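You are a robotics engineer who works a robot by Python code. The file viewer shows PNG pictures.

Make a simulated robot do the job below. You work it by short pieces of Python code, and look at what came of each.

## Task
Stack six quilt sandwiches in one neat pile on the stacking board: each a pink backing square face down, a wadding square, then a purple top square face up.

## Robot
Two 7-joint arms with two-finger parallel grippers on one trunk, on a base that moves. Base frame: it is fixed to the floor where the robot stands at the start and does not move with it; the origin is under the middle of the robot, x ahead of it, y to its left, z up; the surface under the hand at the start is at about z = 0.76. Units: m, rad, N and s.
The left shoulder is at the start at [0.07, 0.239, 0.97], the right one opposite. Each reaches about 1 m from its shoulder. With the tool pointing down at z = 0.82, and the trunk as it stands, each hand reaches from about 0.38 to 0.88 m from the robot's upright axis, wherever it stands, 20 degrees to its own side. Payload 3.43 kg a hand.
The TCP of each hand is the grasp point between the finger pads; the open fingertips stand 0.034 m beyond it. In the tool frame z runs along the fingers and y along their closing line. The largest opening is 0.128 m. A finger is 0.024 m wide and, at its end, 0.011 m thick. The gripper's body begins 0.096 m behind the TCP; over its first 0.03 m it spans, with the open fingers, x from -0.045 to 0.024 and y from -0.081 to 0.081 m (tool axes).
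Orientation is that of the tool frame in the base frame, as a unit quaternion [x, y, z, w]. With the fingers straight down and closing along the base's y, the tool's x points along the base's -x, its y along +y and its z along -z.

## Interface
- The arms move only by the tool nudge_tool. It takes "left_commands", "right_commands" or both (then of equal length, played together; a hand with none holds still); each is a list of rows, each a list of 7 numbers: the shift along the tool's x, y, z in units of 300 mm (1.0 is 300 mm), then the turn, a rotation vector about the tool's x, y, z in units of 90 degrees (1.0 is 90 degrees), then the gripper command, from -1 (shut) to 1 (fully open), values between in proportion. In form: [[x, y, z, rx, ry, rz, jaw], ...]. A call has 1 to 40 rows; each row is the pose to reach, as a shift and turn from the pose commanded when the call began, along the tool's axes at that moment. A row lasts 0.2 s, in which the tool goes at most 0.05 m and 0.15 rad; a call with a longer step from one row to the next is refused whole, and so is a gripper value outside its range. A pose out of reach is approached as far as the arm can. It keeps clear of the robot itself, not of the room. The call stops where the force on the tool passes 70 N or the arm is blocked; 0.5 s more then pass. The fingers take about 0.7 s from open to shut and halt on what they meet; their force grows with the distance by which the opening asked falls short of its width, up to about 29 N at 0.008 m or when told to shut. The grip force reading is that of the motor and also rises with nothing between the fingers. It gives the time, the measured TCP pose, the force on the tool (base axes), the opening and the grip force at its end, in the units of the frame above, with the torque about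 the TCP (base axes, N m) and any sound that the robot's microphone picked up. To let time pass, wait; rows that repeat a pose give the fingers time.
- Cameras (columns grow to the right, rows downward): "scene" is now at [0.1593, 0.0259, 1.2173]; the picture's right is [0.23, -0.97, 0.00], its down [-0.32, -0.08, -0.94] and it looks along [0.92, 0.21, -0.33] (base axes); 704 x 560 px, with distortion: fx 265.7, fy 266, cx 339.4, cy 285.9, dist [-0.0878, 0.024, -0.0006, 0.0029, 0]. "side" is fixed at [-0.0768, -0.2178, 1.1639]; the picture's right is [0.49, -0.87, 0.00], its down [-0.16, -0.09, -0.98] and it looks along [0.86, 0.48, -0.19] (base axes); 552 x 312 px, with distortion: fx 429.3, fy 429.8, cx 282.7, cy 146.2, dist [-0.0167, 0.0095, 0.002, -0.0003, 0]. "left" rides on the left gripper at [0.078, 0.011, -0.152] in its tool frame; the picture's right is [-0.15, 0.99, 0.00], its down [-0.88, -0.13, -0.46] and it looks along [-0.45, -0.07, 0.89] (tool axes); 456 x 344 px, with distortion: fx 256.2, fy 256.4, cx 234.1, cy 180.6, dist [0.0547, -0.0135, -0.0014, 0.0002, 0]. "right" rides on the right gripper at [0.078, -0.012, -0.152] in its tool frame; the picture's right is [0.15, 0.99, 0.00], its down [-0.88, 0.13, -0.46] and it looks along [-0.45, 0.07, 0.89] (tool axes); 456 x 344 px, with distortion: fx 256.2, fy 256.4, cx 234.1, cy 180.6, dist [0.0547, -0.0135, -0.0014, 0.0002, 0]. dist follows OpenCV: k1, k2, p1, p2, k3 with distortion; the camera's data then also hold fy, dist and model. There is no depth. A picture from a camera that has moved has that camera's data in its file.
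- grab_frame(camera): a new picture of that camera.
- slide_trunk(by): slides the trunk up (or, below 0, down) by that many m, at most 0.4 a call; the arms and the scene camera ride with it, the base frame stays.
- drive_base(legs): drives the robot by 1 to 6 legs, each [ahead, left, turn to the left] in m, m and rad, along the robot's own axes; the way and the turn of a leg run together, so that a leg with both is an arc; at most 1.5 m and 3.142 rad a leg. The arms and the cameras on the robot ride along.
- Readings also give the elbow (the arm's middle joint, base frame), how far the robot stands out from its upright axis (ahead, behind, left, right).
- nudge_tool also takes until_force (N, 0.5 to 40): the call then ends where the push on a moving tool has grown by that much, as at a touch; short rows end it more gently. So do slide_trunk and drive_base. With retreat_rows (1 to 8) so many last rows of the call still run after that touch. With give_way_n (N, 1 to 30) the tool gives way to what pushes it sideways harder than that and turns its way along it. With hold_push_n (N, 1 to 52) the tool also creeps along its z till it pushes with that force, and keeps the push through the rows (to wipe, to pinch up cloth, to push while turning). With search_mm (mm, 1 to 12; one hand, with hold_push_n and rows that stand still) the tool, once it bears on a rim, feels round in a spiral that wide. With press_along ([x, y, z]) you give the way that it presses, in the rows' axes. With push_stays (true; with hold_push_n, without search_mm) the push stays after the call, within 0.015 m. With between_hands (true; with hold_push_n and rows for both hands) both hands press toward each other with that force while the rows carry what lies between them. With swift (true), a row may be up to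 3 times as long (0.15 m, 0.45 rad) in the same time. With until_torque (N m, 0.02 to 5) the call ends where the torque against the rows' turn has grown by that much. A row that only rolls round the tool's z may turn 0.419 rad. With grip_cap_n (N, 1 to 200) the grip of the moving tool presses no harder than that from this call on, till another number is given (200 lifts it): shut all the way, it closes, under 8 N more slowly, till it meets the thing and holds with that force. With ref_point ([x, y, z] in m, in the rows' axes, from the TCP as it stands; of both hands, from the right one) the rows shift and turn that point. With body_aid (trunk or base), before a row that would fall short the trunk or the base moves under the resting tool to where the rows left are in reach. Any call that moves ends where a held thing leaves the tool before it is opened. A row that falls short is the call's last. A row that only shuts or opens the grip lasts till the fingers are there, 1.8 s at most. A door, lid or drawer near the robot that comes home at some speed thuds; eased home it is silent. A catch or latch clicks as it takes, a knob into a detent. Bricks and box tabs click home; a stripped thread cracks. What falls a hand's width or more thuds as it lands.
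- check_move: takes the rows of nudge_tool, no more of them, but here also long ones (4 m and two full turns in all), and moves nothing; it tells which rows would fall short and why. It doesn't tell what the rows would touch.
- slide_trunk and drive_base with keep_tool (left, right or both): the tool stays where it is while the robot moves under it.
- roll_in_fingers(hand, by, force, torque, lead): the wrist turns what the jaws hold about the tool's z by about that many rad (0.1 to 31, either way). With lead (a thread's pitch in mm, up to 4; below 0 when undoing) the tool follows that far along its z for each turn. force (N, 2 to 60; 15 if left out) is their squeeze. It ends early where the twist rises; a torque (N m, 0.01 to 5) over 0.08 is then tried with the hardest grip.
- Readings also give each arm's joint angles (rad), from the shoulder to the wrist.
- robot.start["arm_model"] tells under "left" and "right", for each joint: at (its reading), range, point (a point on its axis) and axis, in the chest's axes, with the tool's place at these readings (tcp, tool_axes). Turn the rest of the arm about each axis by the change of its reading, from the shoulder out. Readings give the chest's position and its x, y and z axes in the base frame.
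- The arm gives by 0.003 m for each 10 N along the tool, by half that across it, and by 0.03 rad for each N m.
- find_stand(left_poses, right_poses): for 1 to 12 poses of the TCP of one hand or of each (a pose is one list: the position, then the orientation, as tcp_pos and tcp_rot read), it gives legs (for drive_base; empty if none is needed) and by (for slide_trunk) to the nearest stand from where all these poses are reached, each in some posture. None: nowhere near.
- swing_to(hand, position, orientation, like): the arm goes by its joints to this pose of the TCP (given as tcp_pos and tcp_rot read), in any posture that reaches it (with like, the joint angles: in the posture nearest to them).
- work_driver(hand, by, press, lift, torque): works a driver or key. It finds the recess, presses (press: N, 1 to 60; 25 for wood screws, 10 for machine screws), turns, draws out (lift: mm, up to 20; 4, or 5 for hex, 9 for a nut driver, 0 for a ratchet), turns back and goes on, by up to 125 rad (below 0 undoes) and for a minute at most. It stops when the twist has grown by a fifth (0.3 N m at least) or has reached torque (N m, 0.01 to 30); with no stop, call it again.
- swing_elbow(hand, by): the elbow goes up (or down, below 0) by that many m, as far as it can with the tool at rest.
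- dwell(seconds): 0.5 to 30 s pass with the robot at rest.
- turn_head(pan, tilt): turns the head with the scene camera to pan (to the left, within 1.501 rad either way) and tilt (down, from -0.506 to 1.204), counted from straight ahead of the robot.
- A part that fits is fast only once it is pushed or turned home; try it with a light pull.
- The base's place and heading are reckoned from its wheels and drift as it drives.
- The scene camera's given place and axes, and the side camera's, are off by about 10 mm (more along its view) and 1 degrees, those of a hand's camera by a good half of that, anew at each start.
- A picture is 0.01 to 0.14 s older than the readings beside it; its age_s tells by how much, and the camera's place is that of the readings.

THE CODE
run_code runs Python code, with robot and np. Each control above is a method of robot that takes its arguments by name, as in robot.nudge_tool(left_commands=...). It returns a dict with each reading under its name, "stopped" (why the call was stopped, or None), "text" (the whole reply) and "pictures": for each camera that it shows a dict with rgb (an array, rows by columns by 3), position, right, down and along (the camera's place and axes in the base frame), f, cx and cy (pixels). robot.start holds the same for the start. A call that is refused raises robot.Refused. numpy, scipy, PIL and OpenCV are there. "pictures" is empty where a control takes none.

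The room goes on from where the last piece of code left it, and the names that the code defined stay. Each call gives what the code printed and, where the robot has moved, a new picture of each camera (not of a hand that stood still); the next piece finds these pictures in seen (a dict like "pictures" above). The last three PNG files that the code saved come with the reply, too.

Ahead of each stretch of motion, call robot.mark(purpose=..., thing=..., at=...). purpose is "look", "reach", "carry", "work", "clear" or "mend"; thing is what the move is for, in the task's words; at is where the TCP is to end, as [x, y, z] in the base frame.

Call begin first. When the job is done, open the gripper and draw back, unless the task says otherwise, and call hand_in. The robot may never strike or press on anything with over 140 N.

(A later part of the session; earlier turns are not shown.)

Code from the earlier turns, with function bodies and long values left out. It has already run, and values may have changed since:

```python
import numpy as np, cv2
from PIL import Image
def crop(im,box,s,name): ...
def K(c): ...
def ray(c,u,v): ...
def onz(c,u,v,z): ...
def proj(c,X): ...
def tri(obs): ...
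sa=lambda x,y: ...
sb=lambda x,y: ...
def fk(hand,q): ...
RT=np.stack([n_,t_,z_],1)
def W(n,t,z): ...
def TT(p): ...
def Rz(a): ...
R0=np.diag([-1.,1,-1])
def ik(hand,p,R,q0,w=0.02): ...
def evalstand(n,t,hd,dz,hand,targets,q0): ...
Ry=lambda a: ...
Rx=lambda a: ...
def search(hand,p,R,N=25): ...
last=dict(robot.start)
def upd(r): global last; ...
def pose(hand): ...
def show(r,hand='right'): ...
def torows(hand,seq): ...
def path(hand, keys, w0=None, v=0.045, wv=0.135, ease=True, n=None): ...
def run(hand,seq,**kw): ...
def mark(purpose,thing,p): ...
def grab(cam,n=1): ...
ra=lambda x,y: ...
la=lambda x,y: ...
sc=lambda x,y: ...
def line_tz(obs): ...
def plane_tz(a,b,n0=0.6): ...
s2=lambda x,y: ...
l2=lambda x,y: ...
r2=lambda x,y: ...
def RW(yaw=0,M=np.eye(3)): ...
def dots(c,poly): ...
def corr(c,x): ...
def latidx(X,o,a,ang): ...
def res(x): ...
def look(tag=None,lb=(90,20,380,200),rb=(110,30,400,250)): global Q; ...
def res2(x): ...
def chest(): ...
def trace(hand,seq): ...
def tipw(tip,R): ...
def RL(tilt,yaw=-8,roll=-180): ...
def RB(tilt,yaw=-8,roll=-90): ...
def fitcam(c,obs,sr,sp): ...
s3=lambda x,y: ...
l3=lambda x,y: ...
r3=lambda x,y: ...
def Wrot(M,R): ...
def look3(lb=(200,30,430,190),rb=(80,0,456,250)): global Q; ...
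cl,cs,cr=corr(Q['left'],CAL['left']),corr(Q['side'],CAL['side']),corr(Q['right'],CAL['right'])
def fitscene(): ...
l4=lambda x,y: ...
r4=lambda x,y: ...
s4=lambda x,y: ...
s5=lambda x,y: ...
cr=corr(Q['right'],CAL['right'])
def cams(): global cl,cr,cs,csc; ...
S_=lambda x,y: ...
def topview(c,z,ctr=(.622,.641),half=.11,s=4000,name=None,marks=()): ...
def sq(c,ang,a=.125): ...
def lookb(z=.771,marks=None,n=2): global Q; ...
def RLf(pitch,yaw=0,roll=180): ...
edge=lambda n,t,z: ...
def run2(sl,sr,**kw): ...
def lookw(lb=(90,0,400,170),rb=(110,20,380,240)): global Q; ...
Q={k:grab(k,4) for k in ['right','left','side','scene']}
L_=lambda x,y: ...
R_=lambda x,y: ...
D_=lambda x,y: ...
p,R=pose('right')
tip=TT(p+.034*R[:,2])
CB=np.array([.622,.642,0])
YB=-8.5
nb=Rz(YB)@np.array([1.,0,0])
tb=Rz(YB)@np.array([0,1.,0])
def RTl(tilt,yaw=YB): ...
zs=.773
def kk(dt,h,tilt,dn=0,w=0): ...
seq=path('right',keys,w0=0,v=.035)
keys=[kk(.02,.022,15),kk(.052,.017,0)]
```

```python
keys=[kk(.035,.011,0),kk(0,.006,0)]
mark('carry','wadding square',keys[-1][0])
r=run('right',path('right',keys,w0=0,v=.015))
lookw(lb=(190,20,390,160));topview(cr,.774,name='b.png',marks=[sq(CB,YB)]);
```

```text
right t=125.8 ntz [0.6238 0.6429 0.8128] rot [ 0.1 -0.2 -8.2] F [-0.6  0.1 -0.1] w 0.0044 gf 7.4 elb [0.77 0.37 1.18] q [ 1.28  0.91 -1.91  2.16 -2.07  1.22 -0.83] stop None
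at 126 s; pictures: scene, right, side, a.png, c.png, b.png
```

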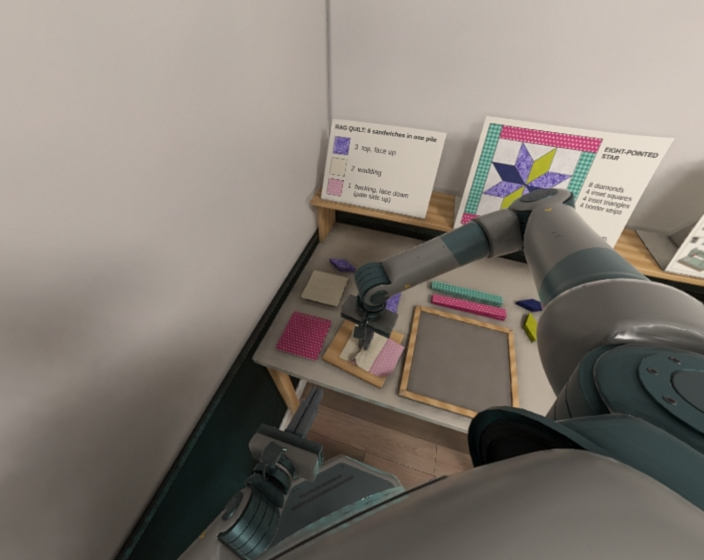

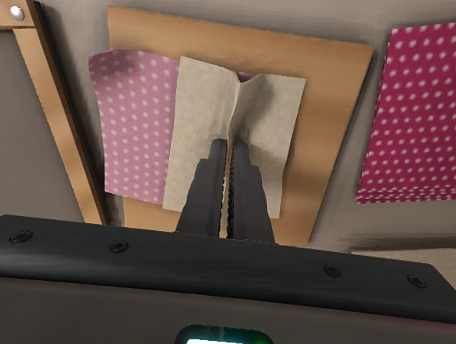

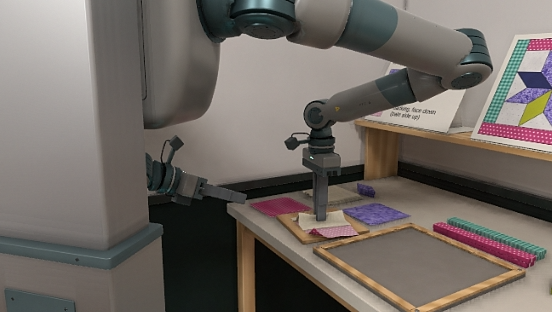

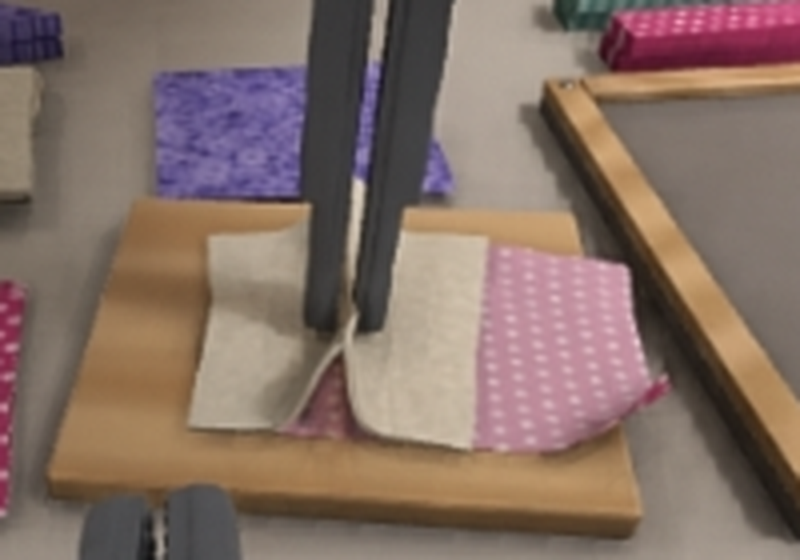

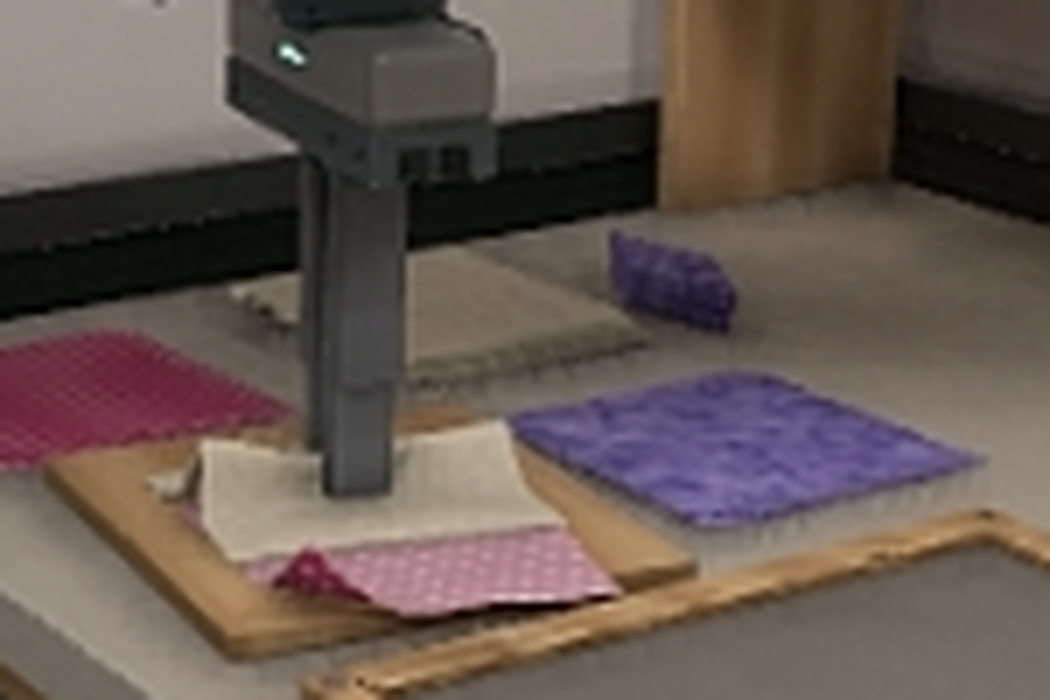

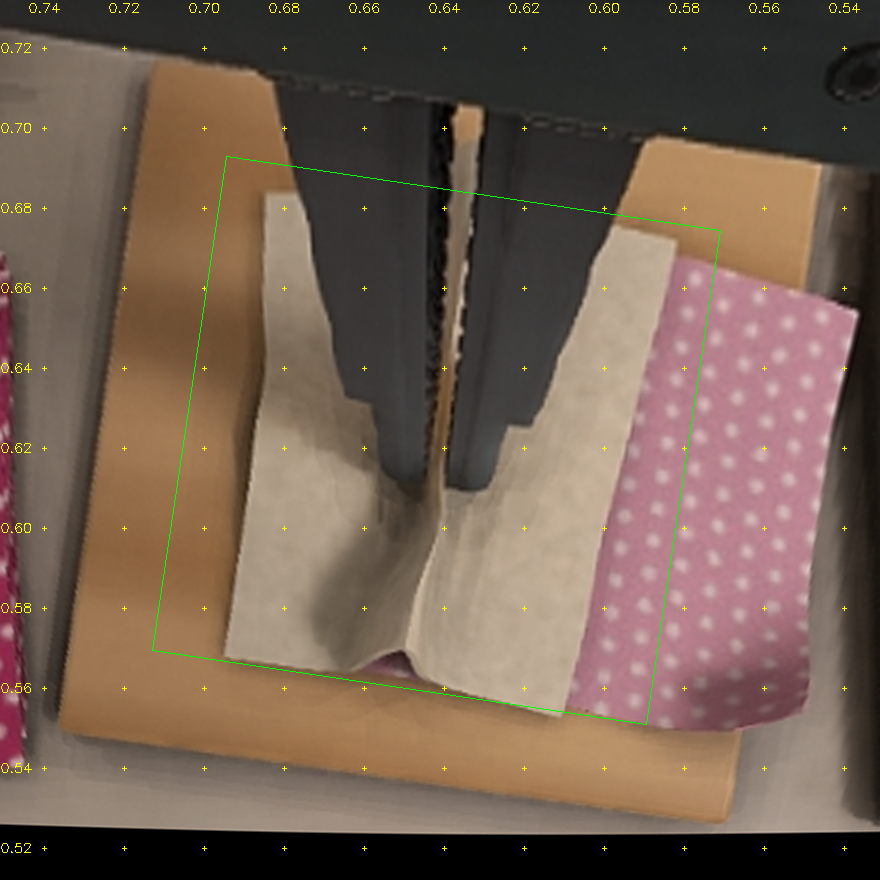

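```python
Rl1=RLf(33,0,172)
k=(tipw((.606,.560,.7835),Rl1),Rl1,.003)
mark('mend','pink backing square',k[0])
r=upd(robot.swing_elbow(hand='left',by=-0.03));show(r,'left')
seq=path('left',[(tipw((.56,.585,.825),RLf(29,0,172)),RLf(29,0,172),.003),(tipw((.606,.560,.80),Rl1),Rl1,.003),k]);trace('left',seq)
ck=robot.check_move(left_commands=torows('left',seq))['text'];print(ck)
if 'every row' in ck:
    r=run('left',seq)
    lookw(lb=(60,20,400,260));topview(cr,.774,name='b.png',marks=[sq(CB,YB)]);
```

```text
left t=127.0 ntz [0.4071 0.7015 0.8573] rot [  96.7   -6.7 -143.7] F [-0.  -0.1 -0.2] w 0.0029 gf 0.0 elb [-0.13  0.8   0.87] q [-0.18  0.41 -1.02  2.33 -0.35 -0.76 -2.59] stop None
0 0.0 [-0.17  0.34 -1.05  2.3  -0.36 -0.81 -2.61] elb [-0.11  0.78  0.86] wr [0.21 0.68 0.95]
3 0.0 [-0.12  0.03 -1.14  2.08 -0.42 -0.96 -2.67] elb [-0.    0.69  0.85] wr [0.3  0.6  0.96]
6 0.0 [-0.07 -0.14 -1.13  1.8  -0.43 -0.95 -2.65] elb [0.07 0.66 0.85] wr [0.38 0.56 0.93]
every row is in reach
left t=128.5 ntz [0.4077 0.6994 0.856 ] rot [  96.7   -6.7 -143.5] F [-0.1 -0.1 -0.3] w 0.0029 gf 0.0 elb [-0.1   0.86  0.88] q [-0.    0.48 -1.23  2.33 -0.5  -0.85 -2.32] stop stopped in row 2 (left hand): the arm was blocked (forearm on something outside); the commanded pose is now the measured one
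at 128 s; pictures: scene, side, a.png, c.png, b.png
```

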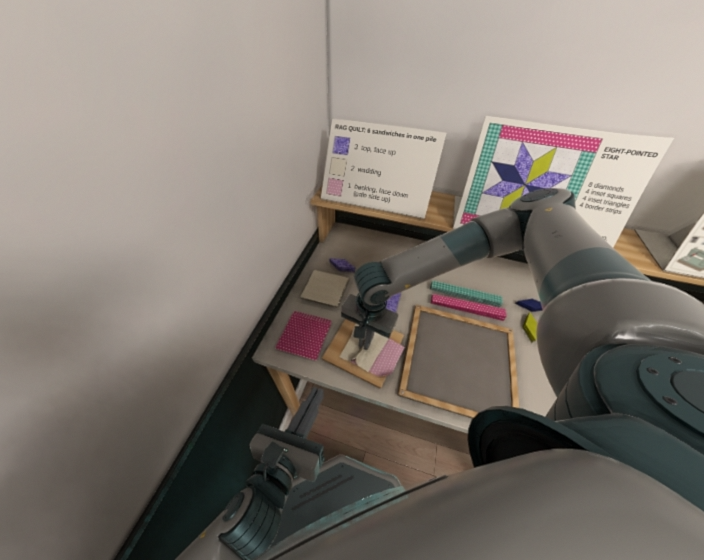

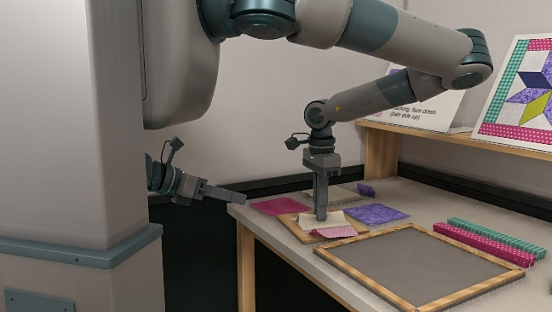

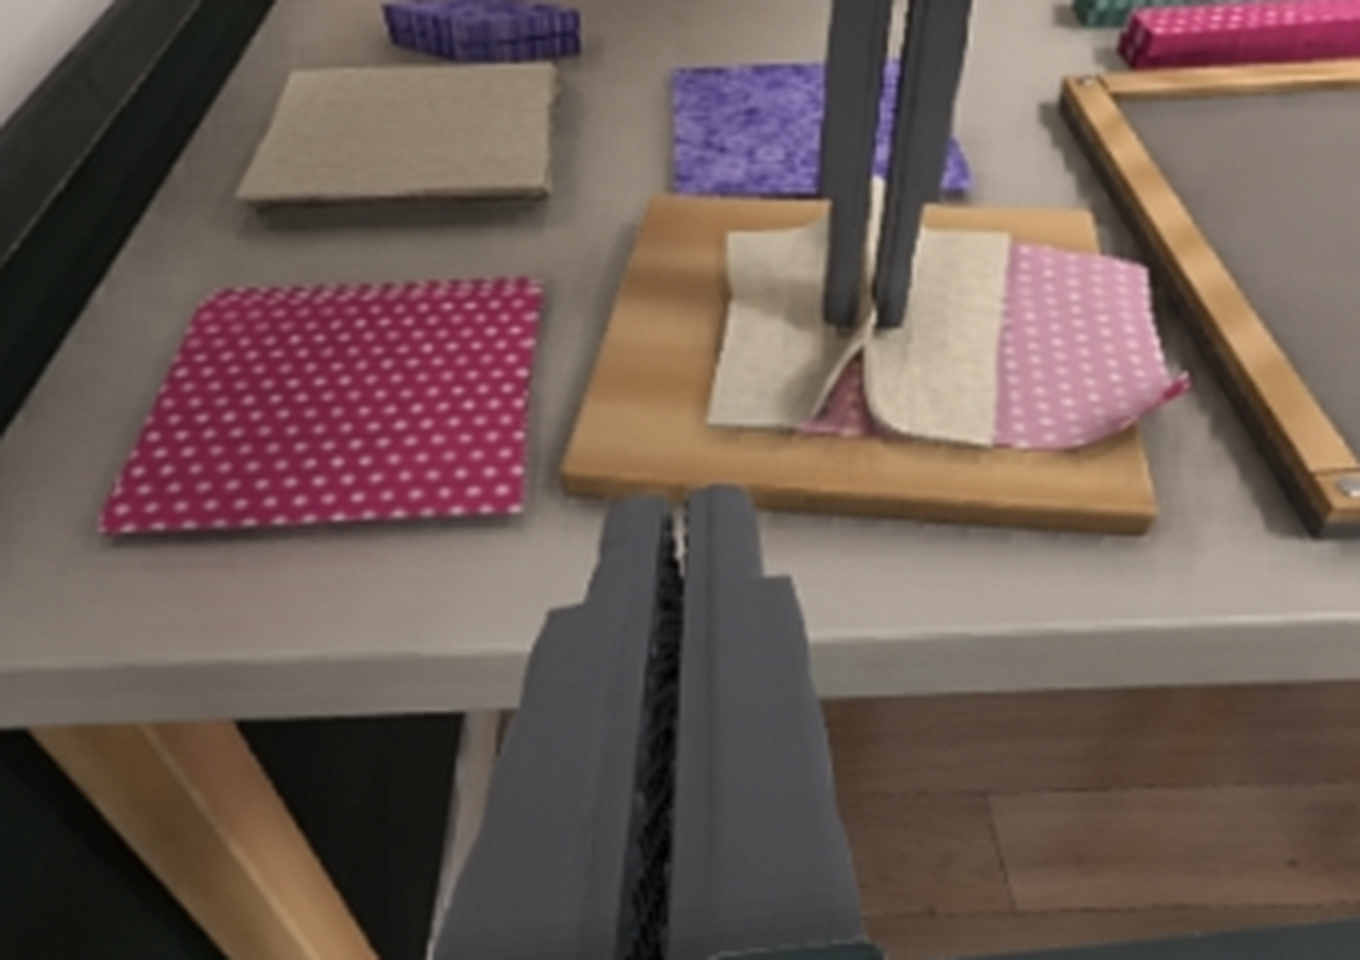

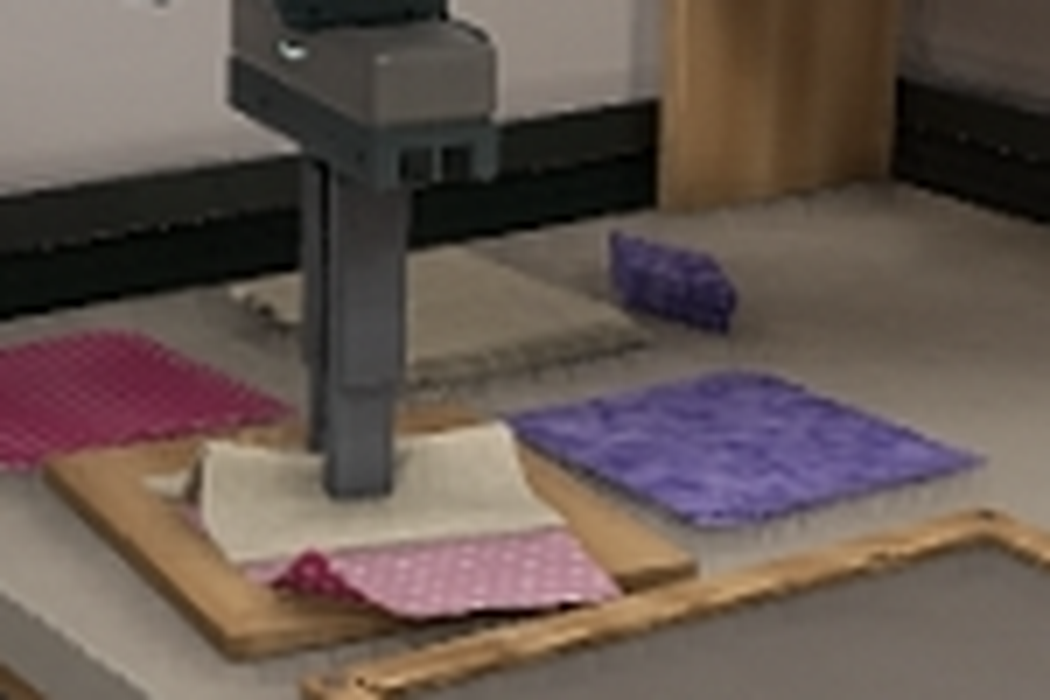

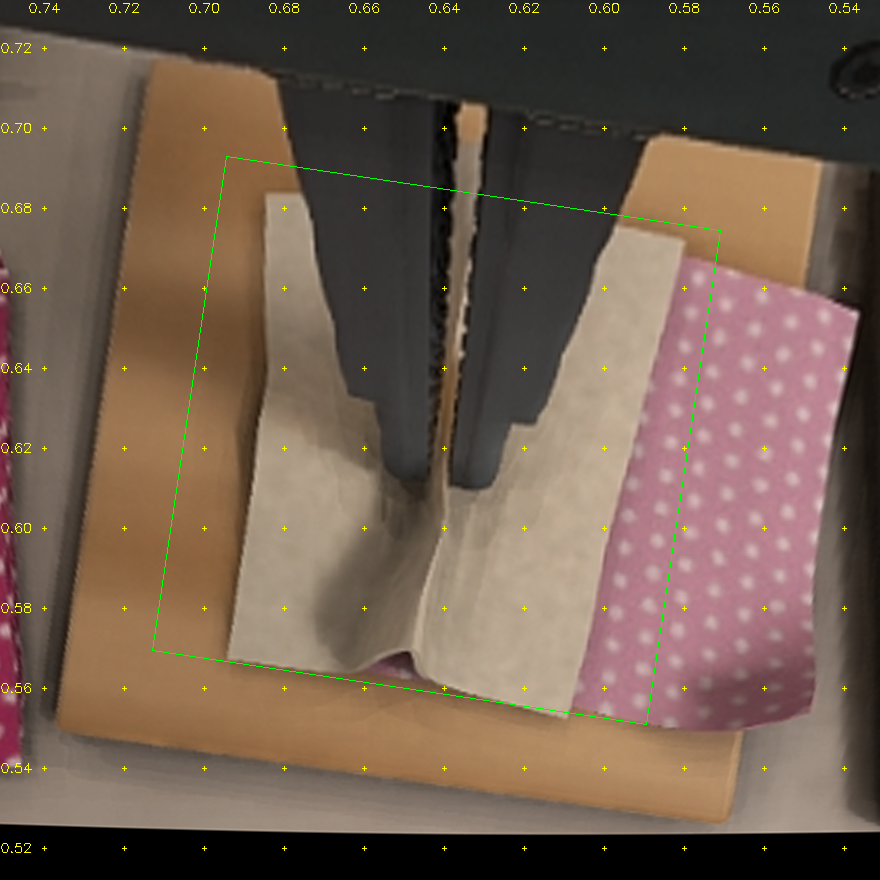

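```python
print(r['text'][:200]); print([k for k in r.keys() if 'sound' in k or 'hear' in k])
x0,y0,h0=last['robot x, y, heading']
g=W(.09,.405,0);h1=np.radians(50-32);th=h1-h0
d=Rz(-np.degrees(h0+th/2))@(g-np.array([x0,y0,0]))/np.sinc(th/2/np.pi);print(d,th)
mark('mend','left arm, away from the wall',pose('left')[0])
r=upd(robot.drive_base(legs=[[float(d[0]),float(d[1]),float(th)]],keep_tool='both'));show(r,'left');show(r);print(r['robot x, y, heading'],TT([*r['robot x, y, heading'][:2],0]),r['stands out'],r['chest position'])
lookw(lb=(60,20,400,260));topview(cr,.774,name='b.png',marks=[sq(CB,YB)]);
```

```text
time_s: 128.5
left_tcp_pos: [0.7164, 0.3771, 0.856]
left_tcp_rot: [0.812, -0.171, 0.525, 0.191]
left_force: [-0.1, 0.0, -0.3]
left_torque: [0.05, 0.0, 0.04]
left_width: 0.0029
left_gripper_force: 0.0

[]
[-0.109  -0.0426  0.    ] 0.07915926535897932
left t=131.5 ntz [0.4084 0.7048 0.8563] rot [  96.4   -6.4 -143.3] F [-0.4  0.  -0.1] w 0.0029 gf 0.0 elb [-0.12  0.83  0.91] q [ 0.28  0.55 -1.21  2.22 -0.2  -0.74 -2.29] stop None
right t=131.5 ntz [0.6245 0.6476 0.8119] rot [ 0.1 -0.1 -7.9] F [ 0.1  0.9 -0.8] w 0.0044 gf 7.4 elb [0.74 0.36 1.18] q [ 1.31  0.82 -1.84  1.91 -1.92  1.2  -0.94] stop None
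[0.2992, 0.3007, 0.319] [0.0944 0.4136 0.    ] [0.59, 0.299, 0.514, 0.61] [0.3012, 0.2977, 1.2705]
at 132 s; pictures: scene, right, left, side, a.png, c.png, b.png
```

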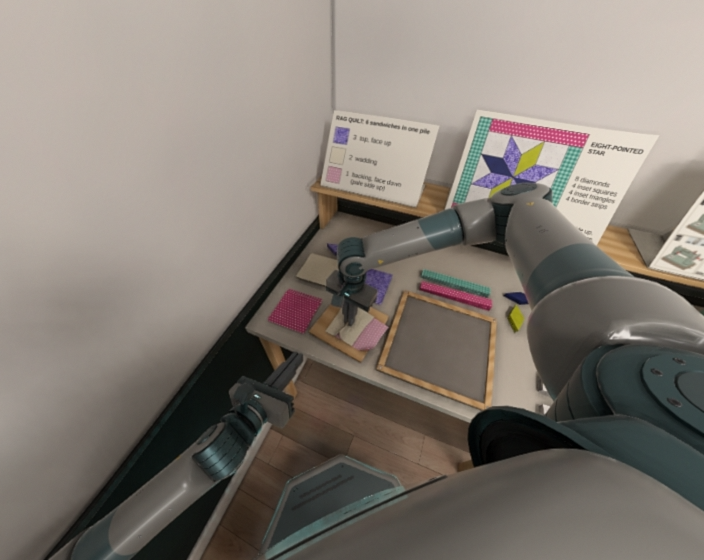

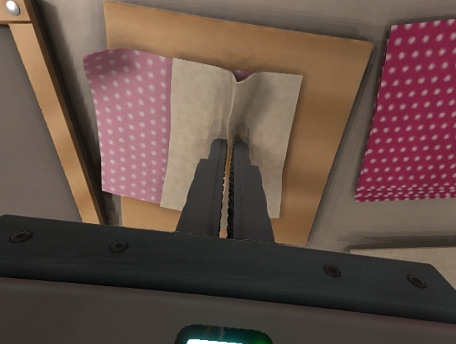

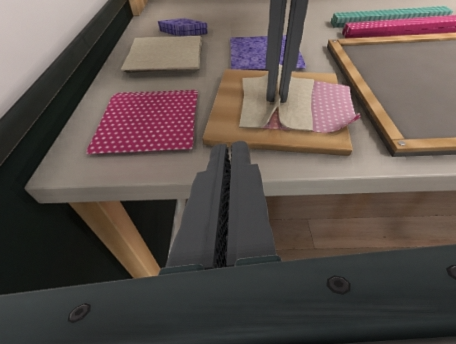

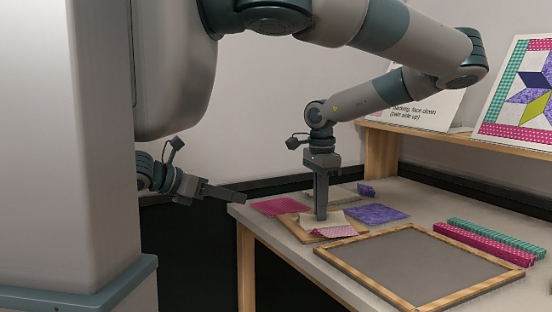

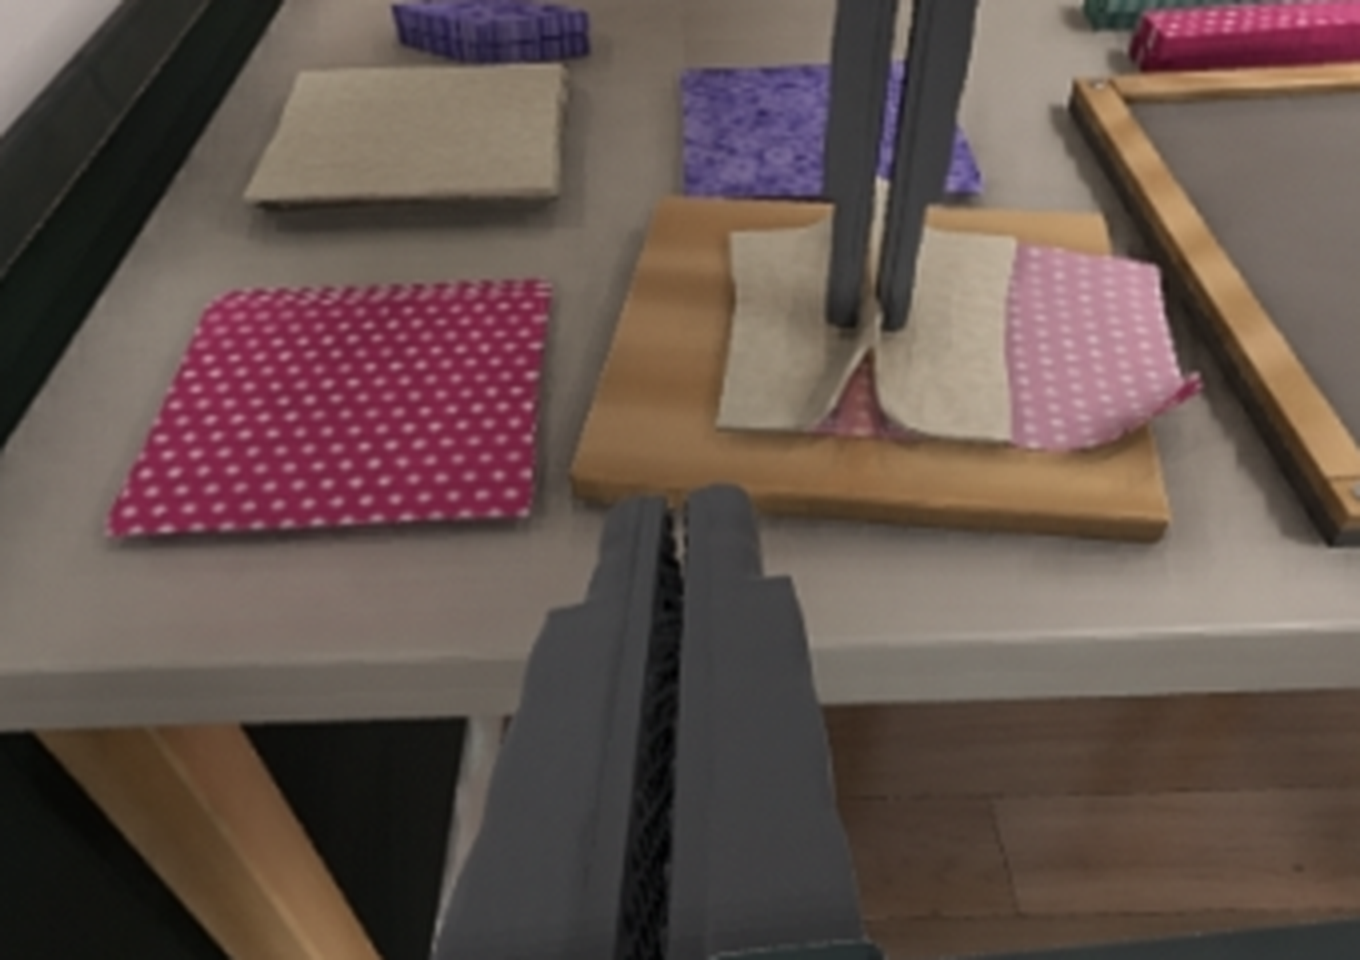

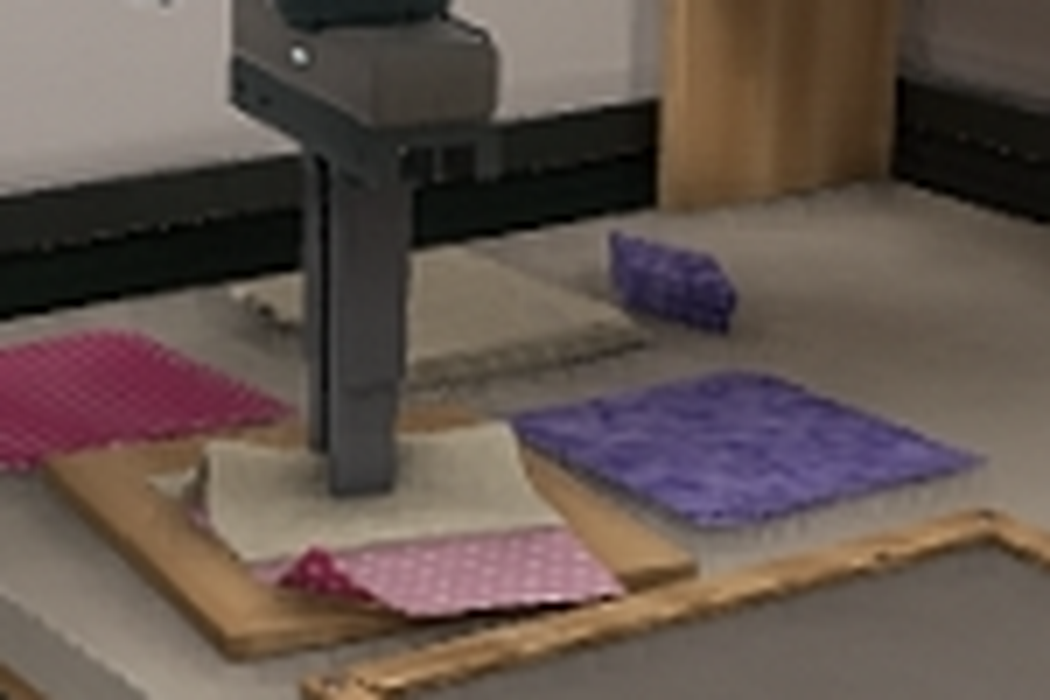

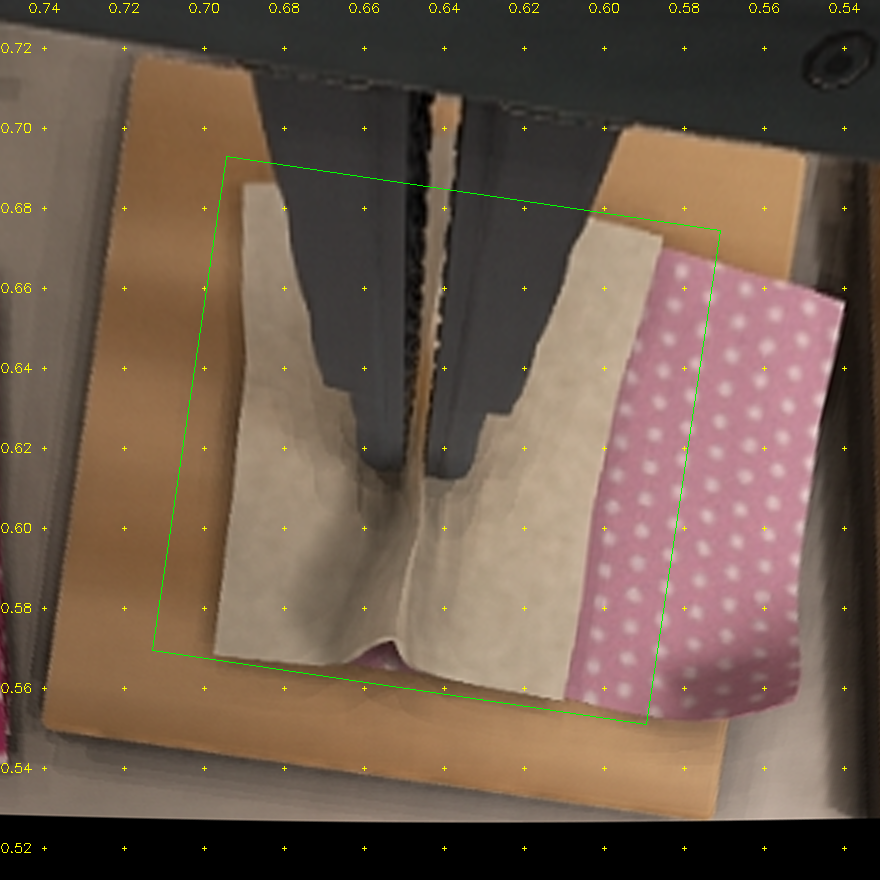

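```python
import inspect
Q={k:grab(k,2) for k in ['right','left','side','scene']};cams()
Image.fromarray(Q['scene']['rgb']).resize((1408,1120),Image.LANCZOS).save('a.png')
Image.fromarray(Q['left']['rgb']).resize((456*3,344*3),Image.LANCZOS).save('b.png')
Image.fromarray(Q['right']['rgb']).resize((456*3,344*3),Image.LANCZOS).save('c.png')
show(last,'left');show(last,'right')
```

```text
left t=131.5 ntz [0.4084 0.7048 0.8563] rot [  96.4   -6.4 -143.3] F [-0.4  0.  -0.1] w 0.0029 gf 0.0 elb [-0.12  0.83  0.91] q [ 0.28  0.55 -1.21  2.22 -0.2  -0.74 -2.29] stop None
right t=131.5 ntz [0.6245 0.6476 0.8119] rot [ 0.1 -0.1 -7.9] F [ 0.1  0.9 -0.8] w 0.0044 gf 7.4 elb [0.74 0.36 1.18] q [ 1.31  0.82 -1.84  1.91 -1.92  1.2  -0.94] stop None
at 132 s; pictures: a.png, b.png, c.png
```

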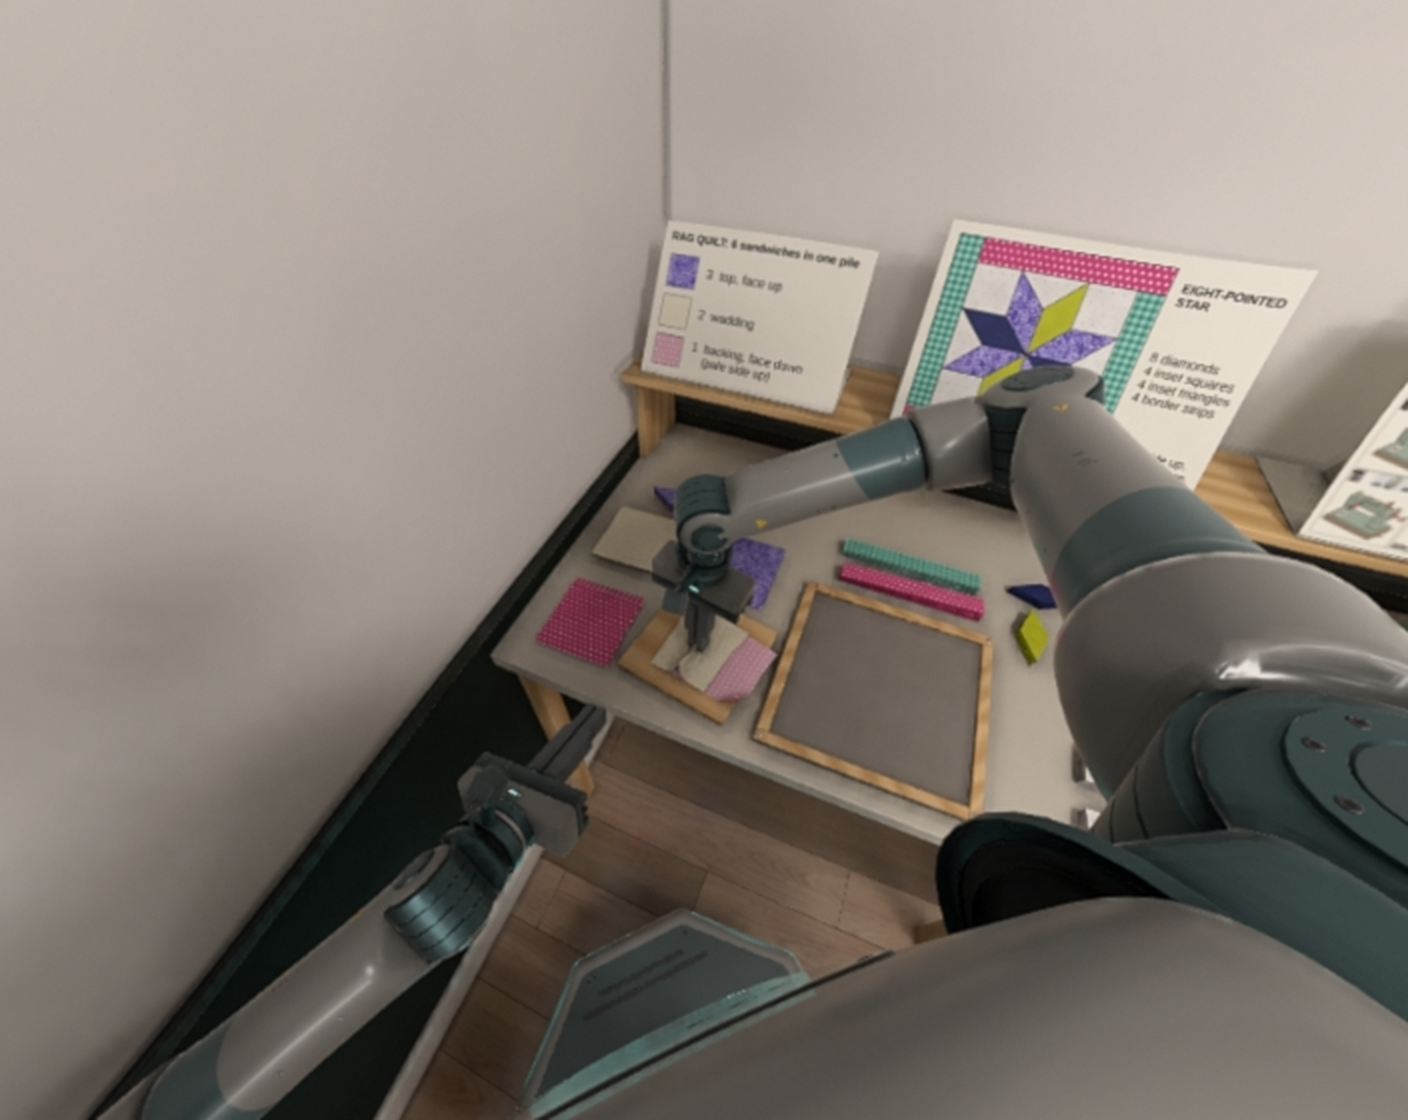

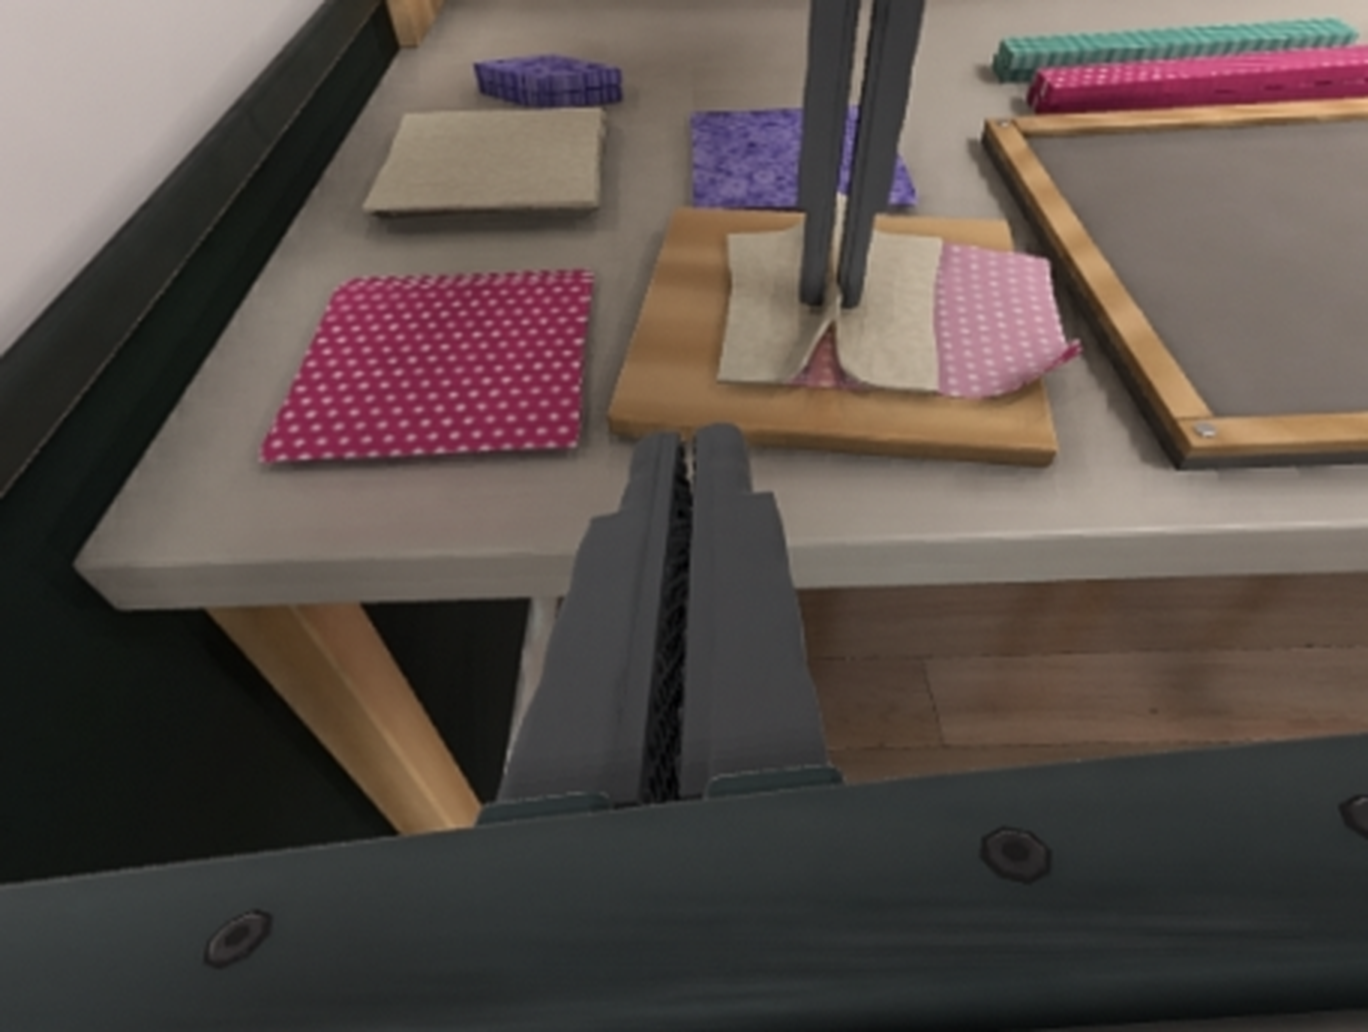

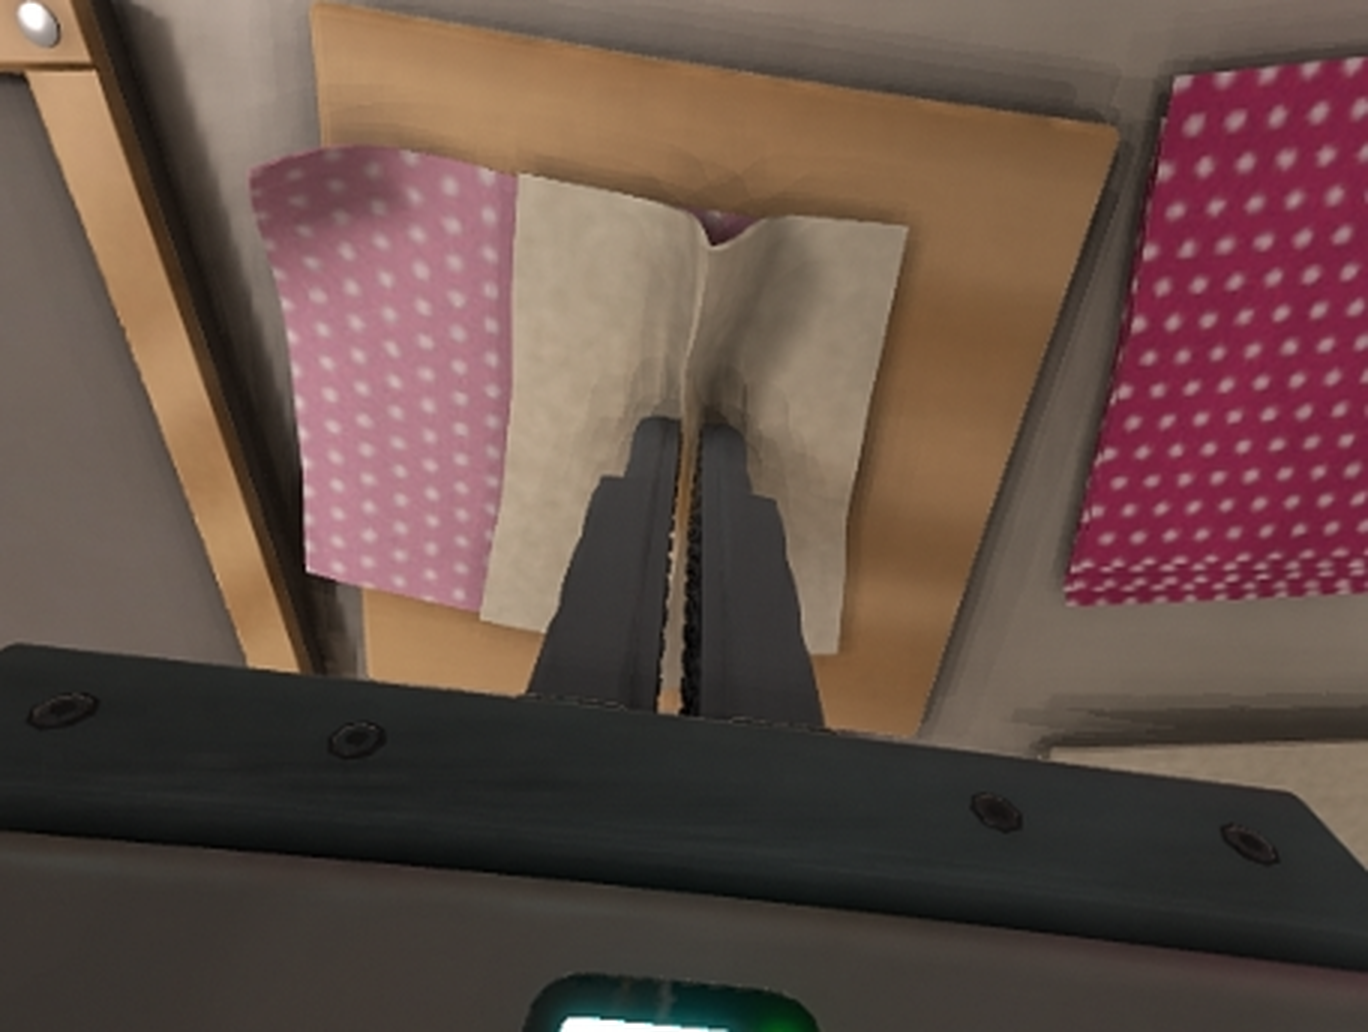

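```python
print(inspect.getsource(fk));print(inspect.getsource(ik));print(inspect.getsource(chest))
topview(cr,.772,ctr=(.622,.625),name='a.png',marks=[sq((.624,.645),-8.5,.178)])
topview(cl,.772,ctr=(.622,.625),name='b.png',marks=[sq((.624,.645),-8.5,.178)])
print([ (j['range']) for j in robot.start['arm_model']['left']['joints']] if 'joints' in robot.start['arm_model']['left'] else robot.start['arm_model']['left'])
print({k:v for k,v in last.items() if k not in('text','arm_model')})
```

```text
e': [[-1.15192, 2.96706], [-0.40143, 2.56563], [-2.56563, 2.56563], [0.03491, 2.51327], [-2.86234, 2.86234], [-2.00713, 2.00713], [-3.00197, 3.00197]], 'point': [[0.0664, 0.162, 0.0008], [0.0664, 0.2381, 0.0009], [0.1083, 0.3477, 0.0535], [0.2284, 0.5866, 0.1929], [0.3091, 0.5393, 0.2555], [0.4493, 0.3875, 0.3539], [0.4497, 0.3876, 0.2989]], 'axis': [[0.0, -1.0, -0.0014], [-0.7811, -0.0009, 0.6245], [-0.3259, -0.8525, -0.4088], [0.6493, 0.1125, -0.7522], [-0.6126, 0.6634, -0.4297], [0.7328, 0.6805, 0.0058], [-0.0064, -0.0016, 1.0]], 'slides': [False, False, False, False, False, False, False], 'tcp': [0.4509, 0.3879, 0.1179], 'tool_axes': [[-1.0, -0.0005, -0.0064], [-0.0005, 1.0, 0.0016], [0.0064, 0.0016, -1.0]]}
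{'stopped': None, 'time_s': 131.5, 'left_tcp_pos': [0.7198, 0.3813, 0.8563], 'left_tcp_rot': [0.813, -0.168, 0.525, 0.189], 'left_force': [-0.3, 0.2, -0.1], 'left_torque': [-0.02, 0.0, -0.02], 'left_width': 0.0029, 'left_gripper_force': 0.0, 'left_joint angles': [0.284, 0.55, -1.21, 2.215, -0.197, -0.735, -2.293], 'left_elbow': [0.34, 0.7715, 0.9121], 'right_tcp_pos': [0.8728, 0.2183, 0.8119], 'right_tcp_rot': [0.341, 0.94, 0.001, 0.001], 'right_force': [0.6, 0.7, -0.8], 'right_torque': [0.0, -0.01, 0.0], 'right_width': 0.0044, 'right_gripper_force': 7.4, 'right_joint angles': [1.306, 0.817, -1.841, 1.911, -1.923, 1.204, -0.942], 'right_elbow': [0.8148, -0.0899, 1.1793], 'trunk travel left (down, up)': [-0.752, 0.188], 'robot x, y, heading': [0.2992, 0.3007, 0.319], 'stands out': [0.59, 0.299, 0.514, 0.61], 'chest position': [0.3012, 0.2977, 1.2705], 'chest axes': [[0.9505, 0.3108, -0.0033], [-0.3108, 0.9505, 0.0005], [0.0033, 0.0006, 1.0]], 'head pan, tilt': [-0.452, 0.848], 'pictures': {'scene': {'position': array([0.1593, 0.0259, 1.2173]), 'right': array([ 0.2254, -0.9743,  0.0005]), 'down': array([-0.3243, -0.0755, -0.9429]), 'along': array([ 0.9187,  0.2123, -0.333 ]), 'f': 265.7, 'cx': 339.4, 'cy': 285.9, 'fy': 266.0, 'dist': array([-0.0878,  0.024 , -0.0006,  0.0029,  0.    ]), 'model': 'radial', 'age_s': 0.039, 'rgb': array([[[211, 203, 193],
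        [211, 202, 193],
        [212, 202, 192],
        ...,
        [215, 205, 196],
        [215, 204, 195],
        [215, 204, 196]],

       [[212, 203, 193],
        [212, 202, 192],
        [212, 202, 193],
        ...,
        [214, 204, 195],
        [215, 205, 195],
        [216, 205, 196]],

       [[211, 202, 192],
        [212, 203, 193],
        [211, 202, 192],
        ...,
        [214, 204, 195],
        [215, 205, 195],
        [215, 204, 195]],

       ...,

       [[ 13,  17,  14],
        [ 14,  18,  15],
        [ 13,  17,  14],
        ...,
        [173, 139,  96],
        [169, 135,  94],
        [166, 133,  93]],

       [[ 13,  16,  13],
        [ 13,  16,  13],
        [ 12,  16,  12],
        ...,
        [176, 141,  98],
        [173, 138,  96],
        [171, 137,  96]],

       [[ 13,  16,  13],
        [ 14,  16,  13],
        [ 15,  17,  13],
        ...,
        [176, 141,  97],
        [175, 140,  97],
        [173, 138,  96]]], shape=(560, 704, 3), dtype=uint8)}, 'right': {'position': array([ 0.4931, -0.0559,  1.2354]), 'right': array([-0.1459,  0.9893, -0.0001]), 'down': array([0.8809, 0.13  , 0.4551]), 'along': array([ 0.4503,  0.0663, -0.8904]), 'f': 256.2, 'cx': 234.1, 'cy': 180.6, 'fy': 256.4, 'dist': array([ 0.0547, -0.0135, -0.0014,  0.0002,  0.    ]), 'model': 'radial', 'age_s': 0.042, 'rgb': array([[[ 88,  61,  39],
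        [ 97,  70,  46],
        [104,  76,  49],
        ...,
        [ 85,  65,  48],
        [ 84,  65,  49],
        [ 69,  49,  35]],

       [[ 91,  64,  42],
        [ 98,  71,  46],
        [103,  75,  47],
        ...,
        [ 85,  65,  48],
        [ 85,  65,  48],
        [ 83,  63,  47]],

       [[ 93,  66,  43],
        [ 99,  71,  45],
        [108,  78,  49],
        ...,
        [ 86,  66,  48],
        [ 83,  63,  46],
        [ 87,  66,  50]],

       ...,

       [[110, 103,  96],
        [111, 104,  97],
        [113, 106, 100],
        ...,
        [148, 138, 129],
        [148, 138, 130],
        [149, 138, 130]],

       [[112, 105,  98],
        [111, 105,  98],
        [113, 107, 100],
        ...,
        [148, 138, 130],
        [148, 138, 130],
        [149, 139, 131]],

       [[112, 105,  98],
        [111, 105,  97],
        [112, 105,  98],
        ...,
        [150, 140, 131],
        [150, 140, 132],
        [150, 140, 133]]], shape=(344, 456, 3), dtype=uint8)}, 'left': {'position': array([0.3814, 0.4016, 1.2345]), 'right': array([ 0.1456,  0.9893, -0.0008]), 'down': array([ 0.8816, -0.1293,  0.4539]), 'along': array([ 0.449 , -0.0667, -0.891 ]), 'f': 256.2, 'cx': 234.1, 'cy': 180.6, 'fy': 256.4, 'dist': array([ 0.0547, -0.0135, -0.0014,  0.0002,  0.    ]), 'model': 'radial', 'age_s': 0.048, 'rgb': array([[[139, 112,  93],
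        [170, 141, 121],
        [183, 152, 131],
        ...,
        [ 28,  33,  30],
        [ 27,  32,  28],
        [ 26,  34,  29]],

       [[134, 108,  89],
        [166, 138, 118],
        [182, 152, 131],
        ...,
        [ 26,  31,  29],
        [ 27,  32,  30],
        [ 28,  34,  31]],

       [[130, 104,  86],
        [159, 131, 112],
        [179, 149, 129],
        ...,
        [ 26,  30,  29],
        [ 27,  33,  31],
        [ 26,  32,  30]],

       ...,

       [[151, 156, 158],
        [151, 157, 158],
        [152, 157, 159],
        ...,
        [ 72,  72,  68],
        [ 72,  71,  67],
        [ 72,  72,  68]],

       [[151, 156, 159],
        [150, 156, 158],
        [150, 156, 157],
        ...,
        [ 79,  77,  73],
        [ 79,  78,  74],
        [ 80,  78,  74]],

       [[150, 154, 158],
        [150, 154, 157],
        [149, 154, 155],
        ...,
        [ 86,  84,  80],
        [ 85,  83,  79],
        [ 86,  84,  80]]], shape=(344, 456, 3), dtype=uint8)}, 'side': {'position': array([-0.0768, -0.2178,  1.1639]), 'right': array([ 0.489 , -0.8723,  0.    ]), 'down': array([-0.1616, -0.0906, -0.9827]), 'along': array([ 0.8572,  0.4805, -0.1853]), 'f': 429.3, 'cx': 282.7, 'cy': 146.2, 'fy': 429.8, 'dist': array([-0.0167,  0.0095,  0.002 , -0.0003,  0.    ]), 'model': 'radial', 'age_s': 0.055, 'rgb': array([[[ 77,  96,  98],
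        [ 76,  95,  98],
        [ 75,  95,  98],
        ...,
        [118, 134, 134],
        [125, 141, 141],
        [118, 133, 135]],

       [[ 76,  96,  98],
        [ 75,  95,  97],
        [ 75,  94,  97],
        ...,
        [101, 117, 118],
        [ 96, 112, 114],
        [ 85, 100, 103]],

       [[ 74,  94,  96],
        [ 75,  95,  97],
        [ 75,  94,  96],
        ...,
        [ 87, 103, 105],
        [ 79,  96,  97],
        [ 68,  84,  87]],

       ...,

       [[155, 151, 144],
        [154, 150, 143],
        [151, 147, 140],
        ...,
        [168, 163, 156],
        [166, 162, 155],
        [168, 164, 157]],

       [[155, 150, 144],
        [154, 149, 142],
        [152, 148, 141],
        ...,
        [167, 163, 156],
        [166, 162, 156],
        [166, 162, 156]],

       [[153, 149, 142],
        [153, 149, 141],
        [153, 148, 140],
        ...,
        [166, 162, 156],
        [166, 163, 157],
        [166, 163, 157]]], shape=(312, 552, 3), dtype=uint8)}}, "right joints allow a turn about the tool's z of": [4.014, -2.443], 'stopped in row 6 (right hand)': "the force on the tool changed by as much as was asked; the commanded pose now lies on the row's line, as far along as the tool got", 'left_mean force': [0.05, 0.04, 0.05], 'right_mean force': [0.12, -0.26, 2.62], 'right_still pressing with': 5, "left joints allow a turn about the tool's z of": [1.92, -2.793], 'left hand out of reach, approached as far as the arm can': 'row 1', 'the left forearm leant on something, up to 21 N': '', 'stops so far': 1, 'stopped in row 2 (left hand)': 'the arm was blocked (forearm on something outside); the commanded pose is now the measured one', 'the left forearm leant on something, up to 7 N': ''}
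at 132 s; pictures: a.png, b.png
```

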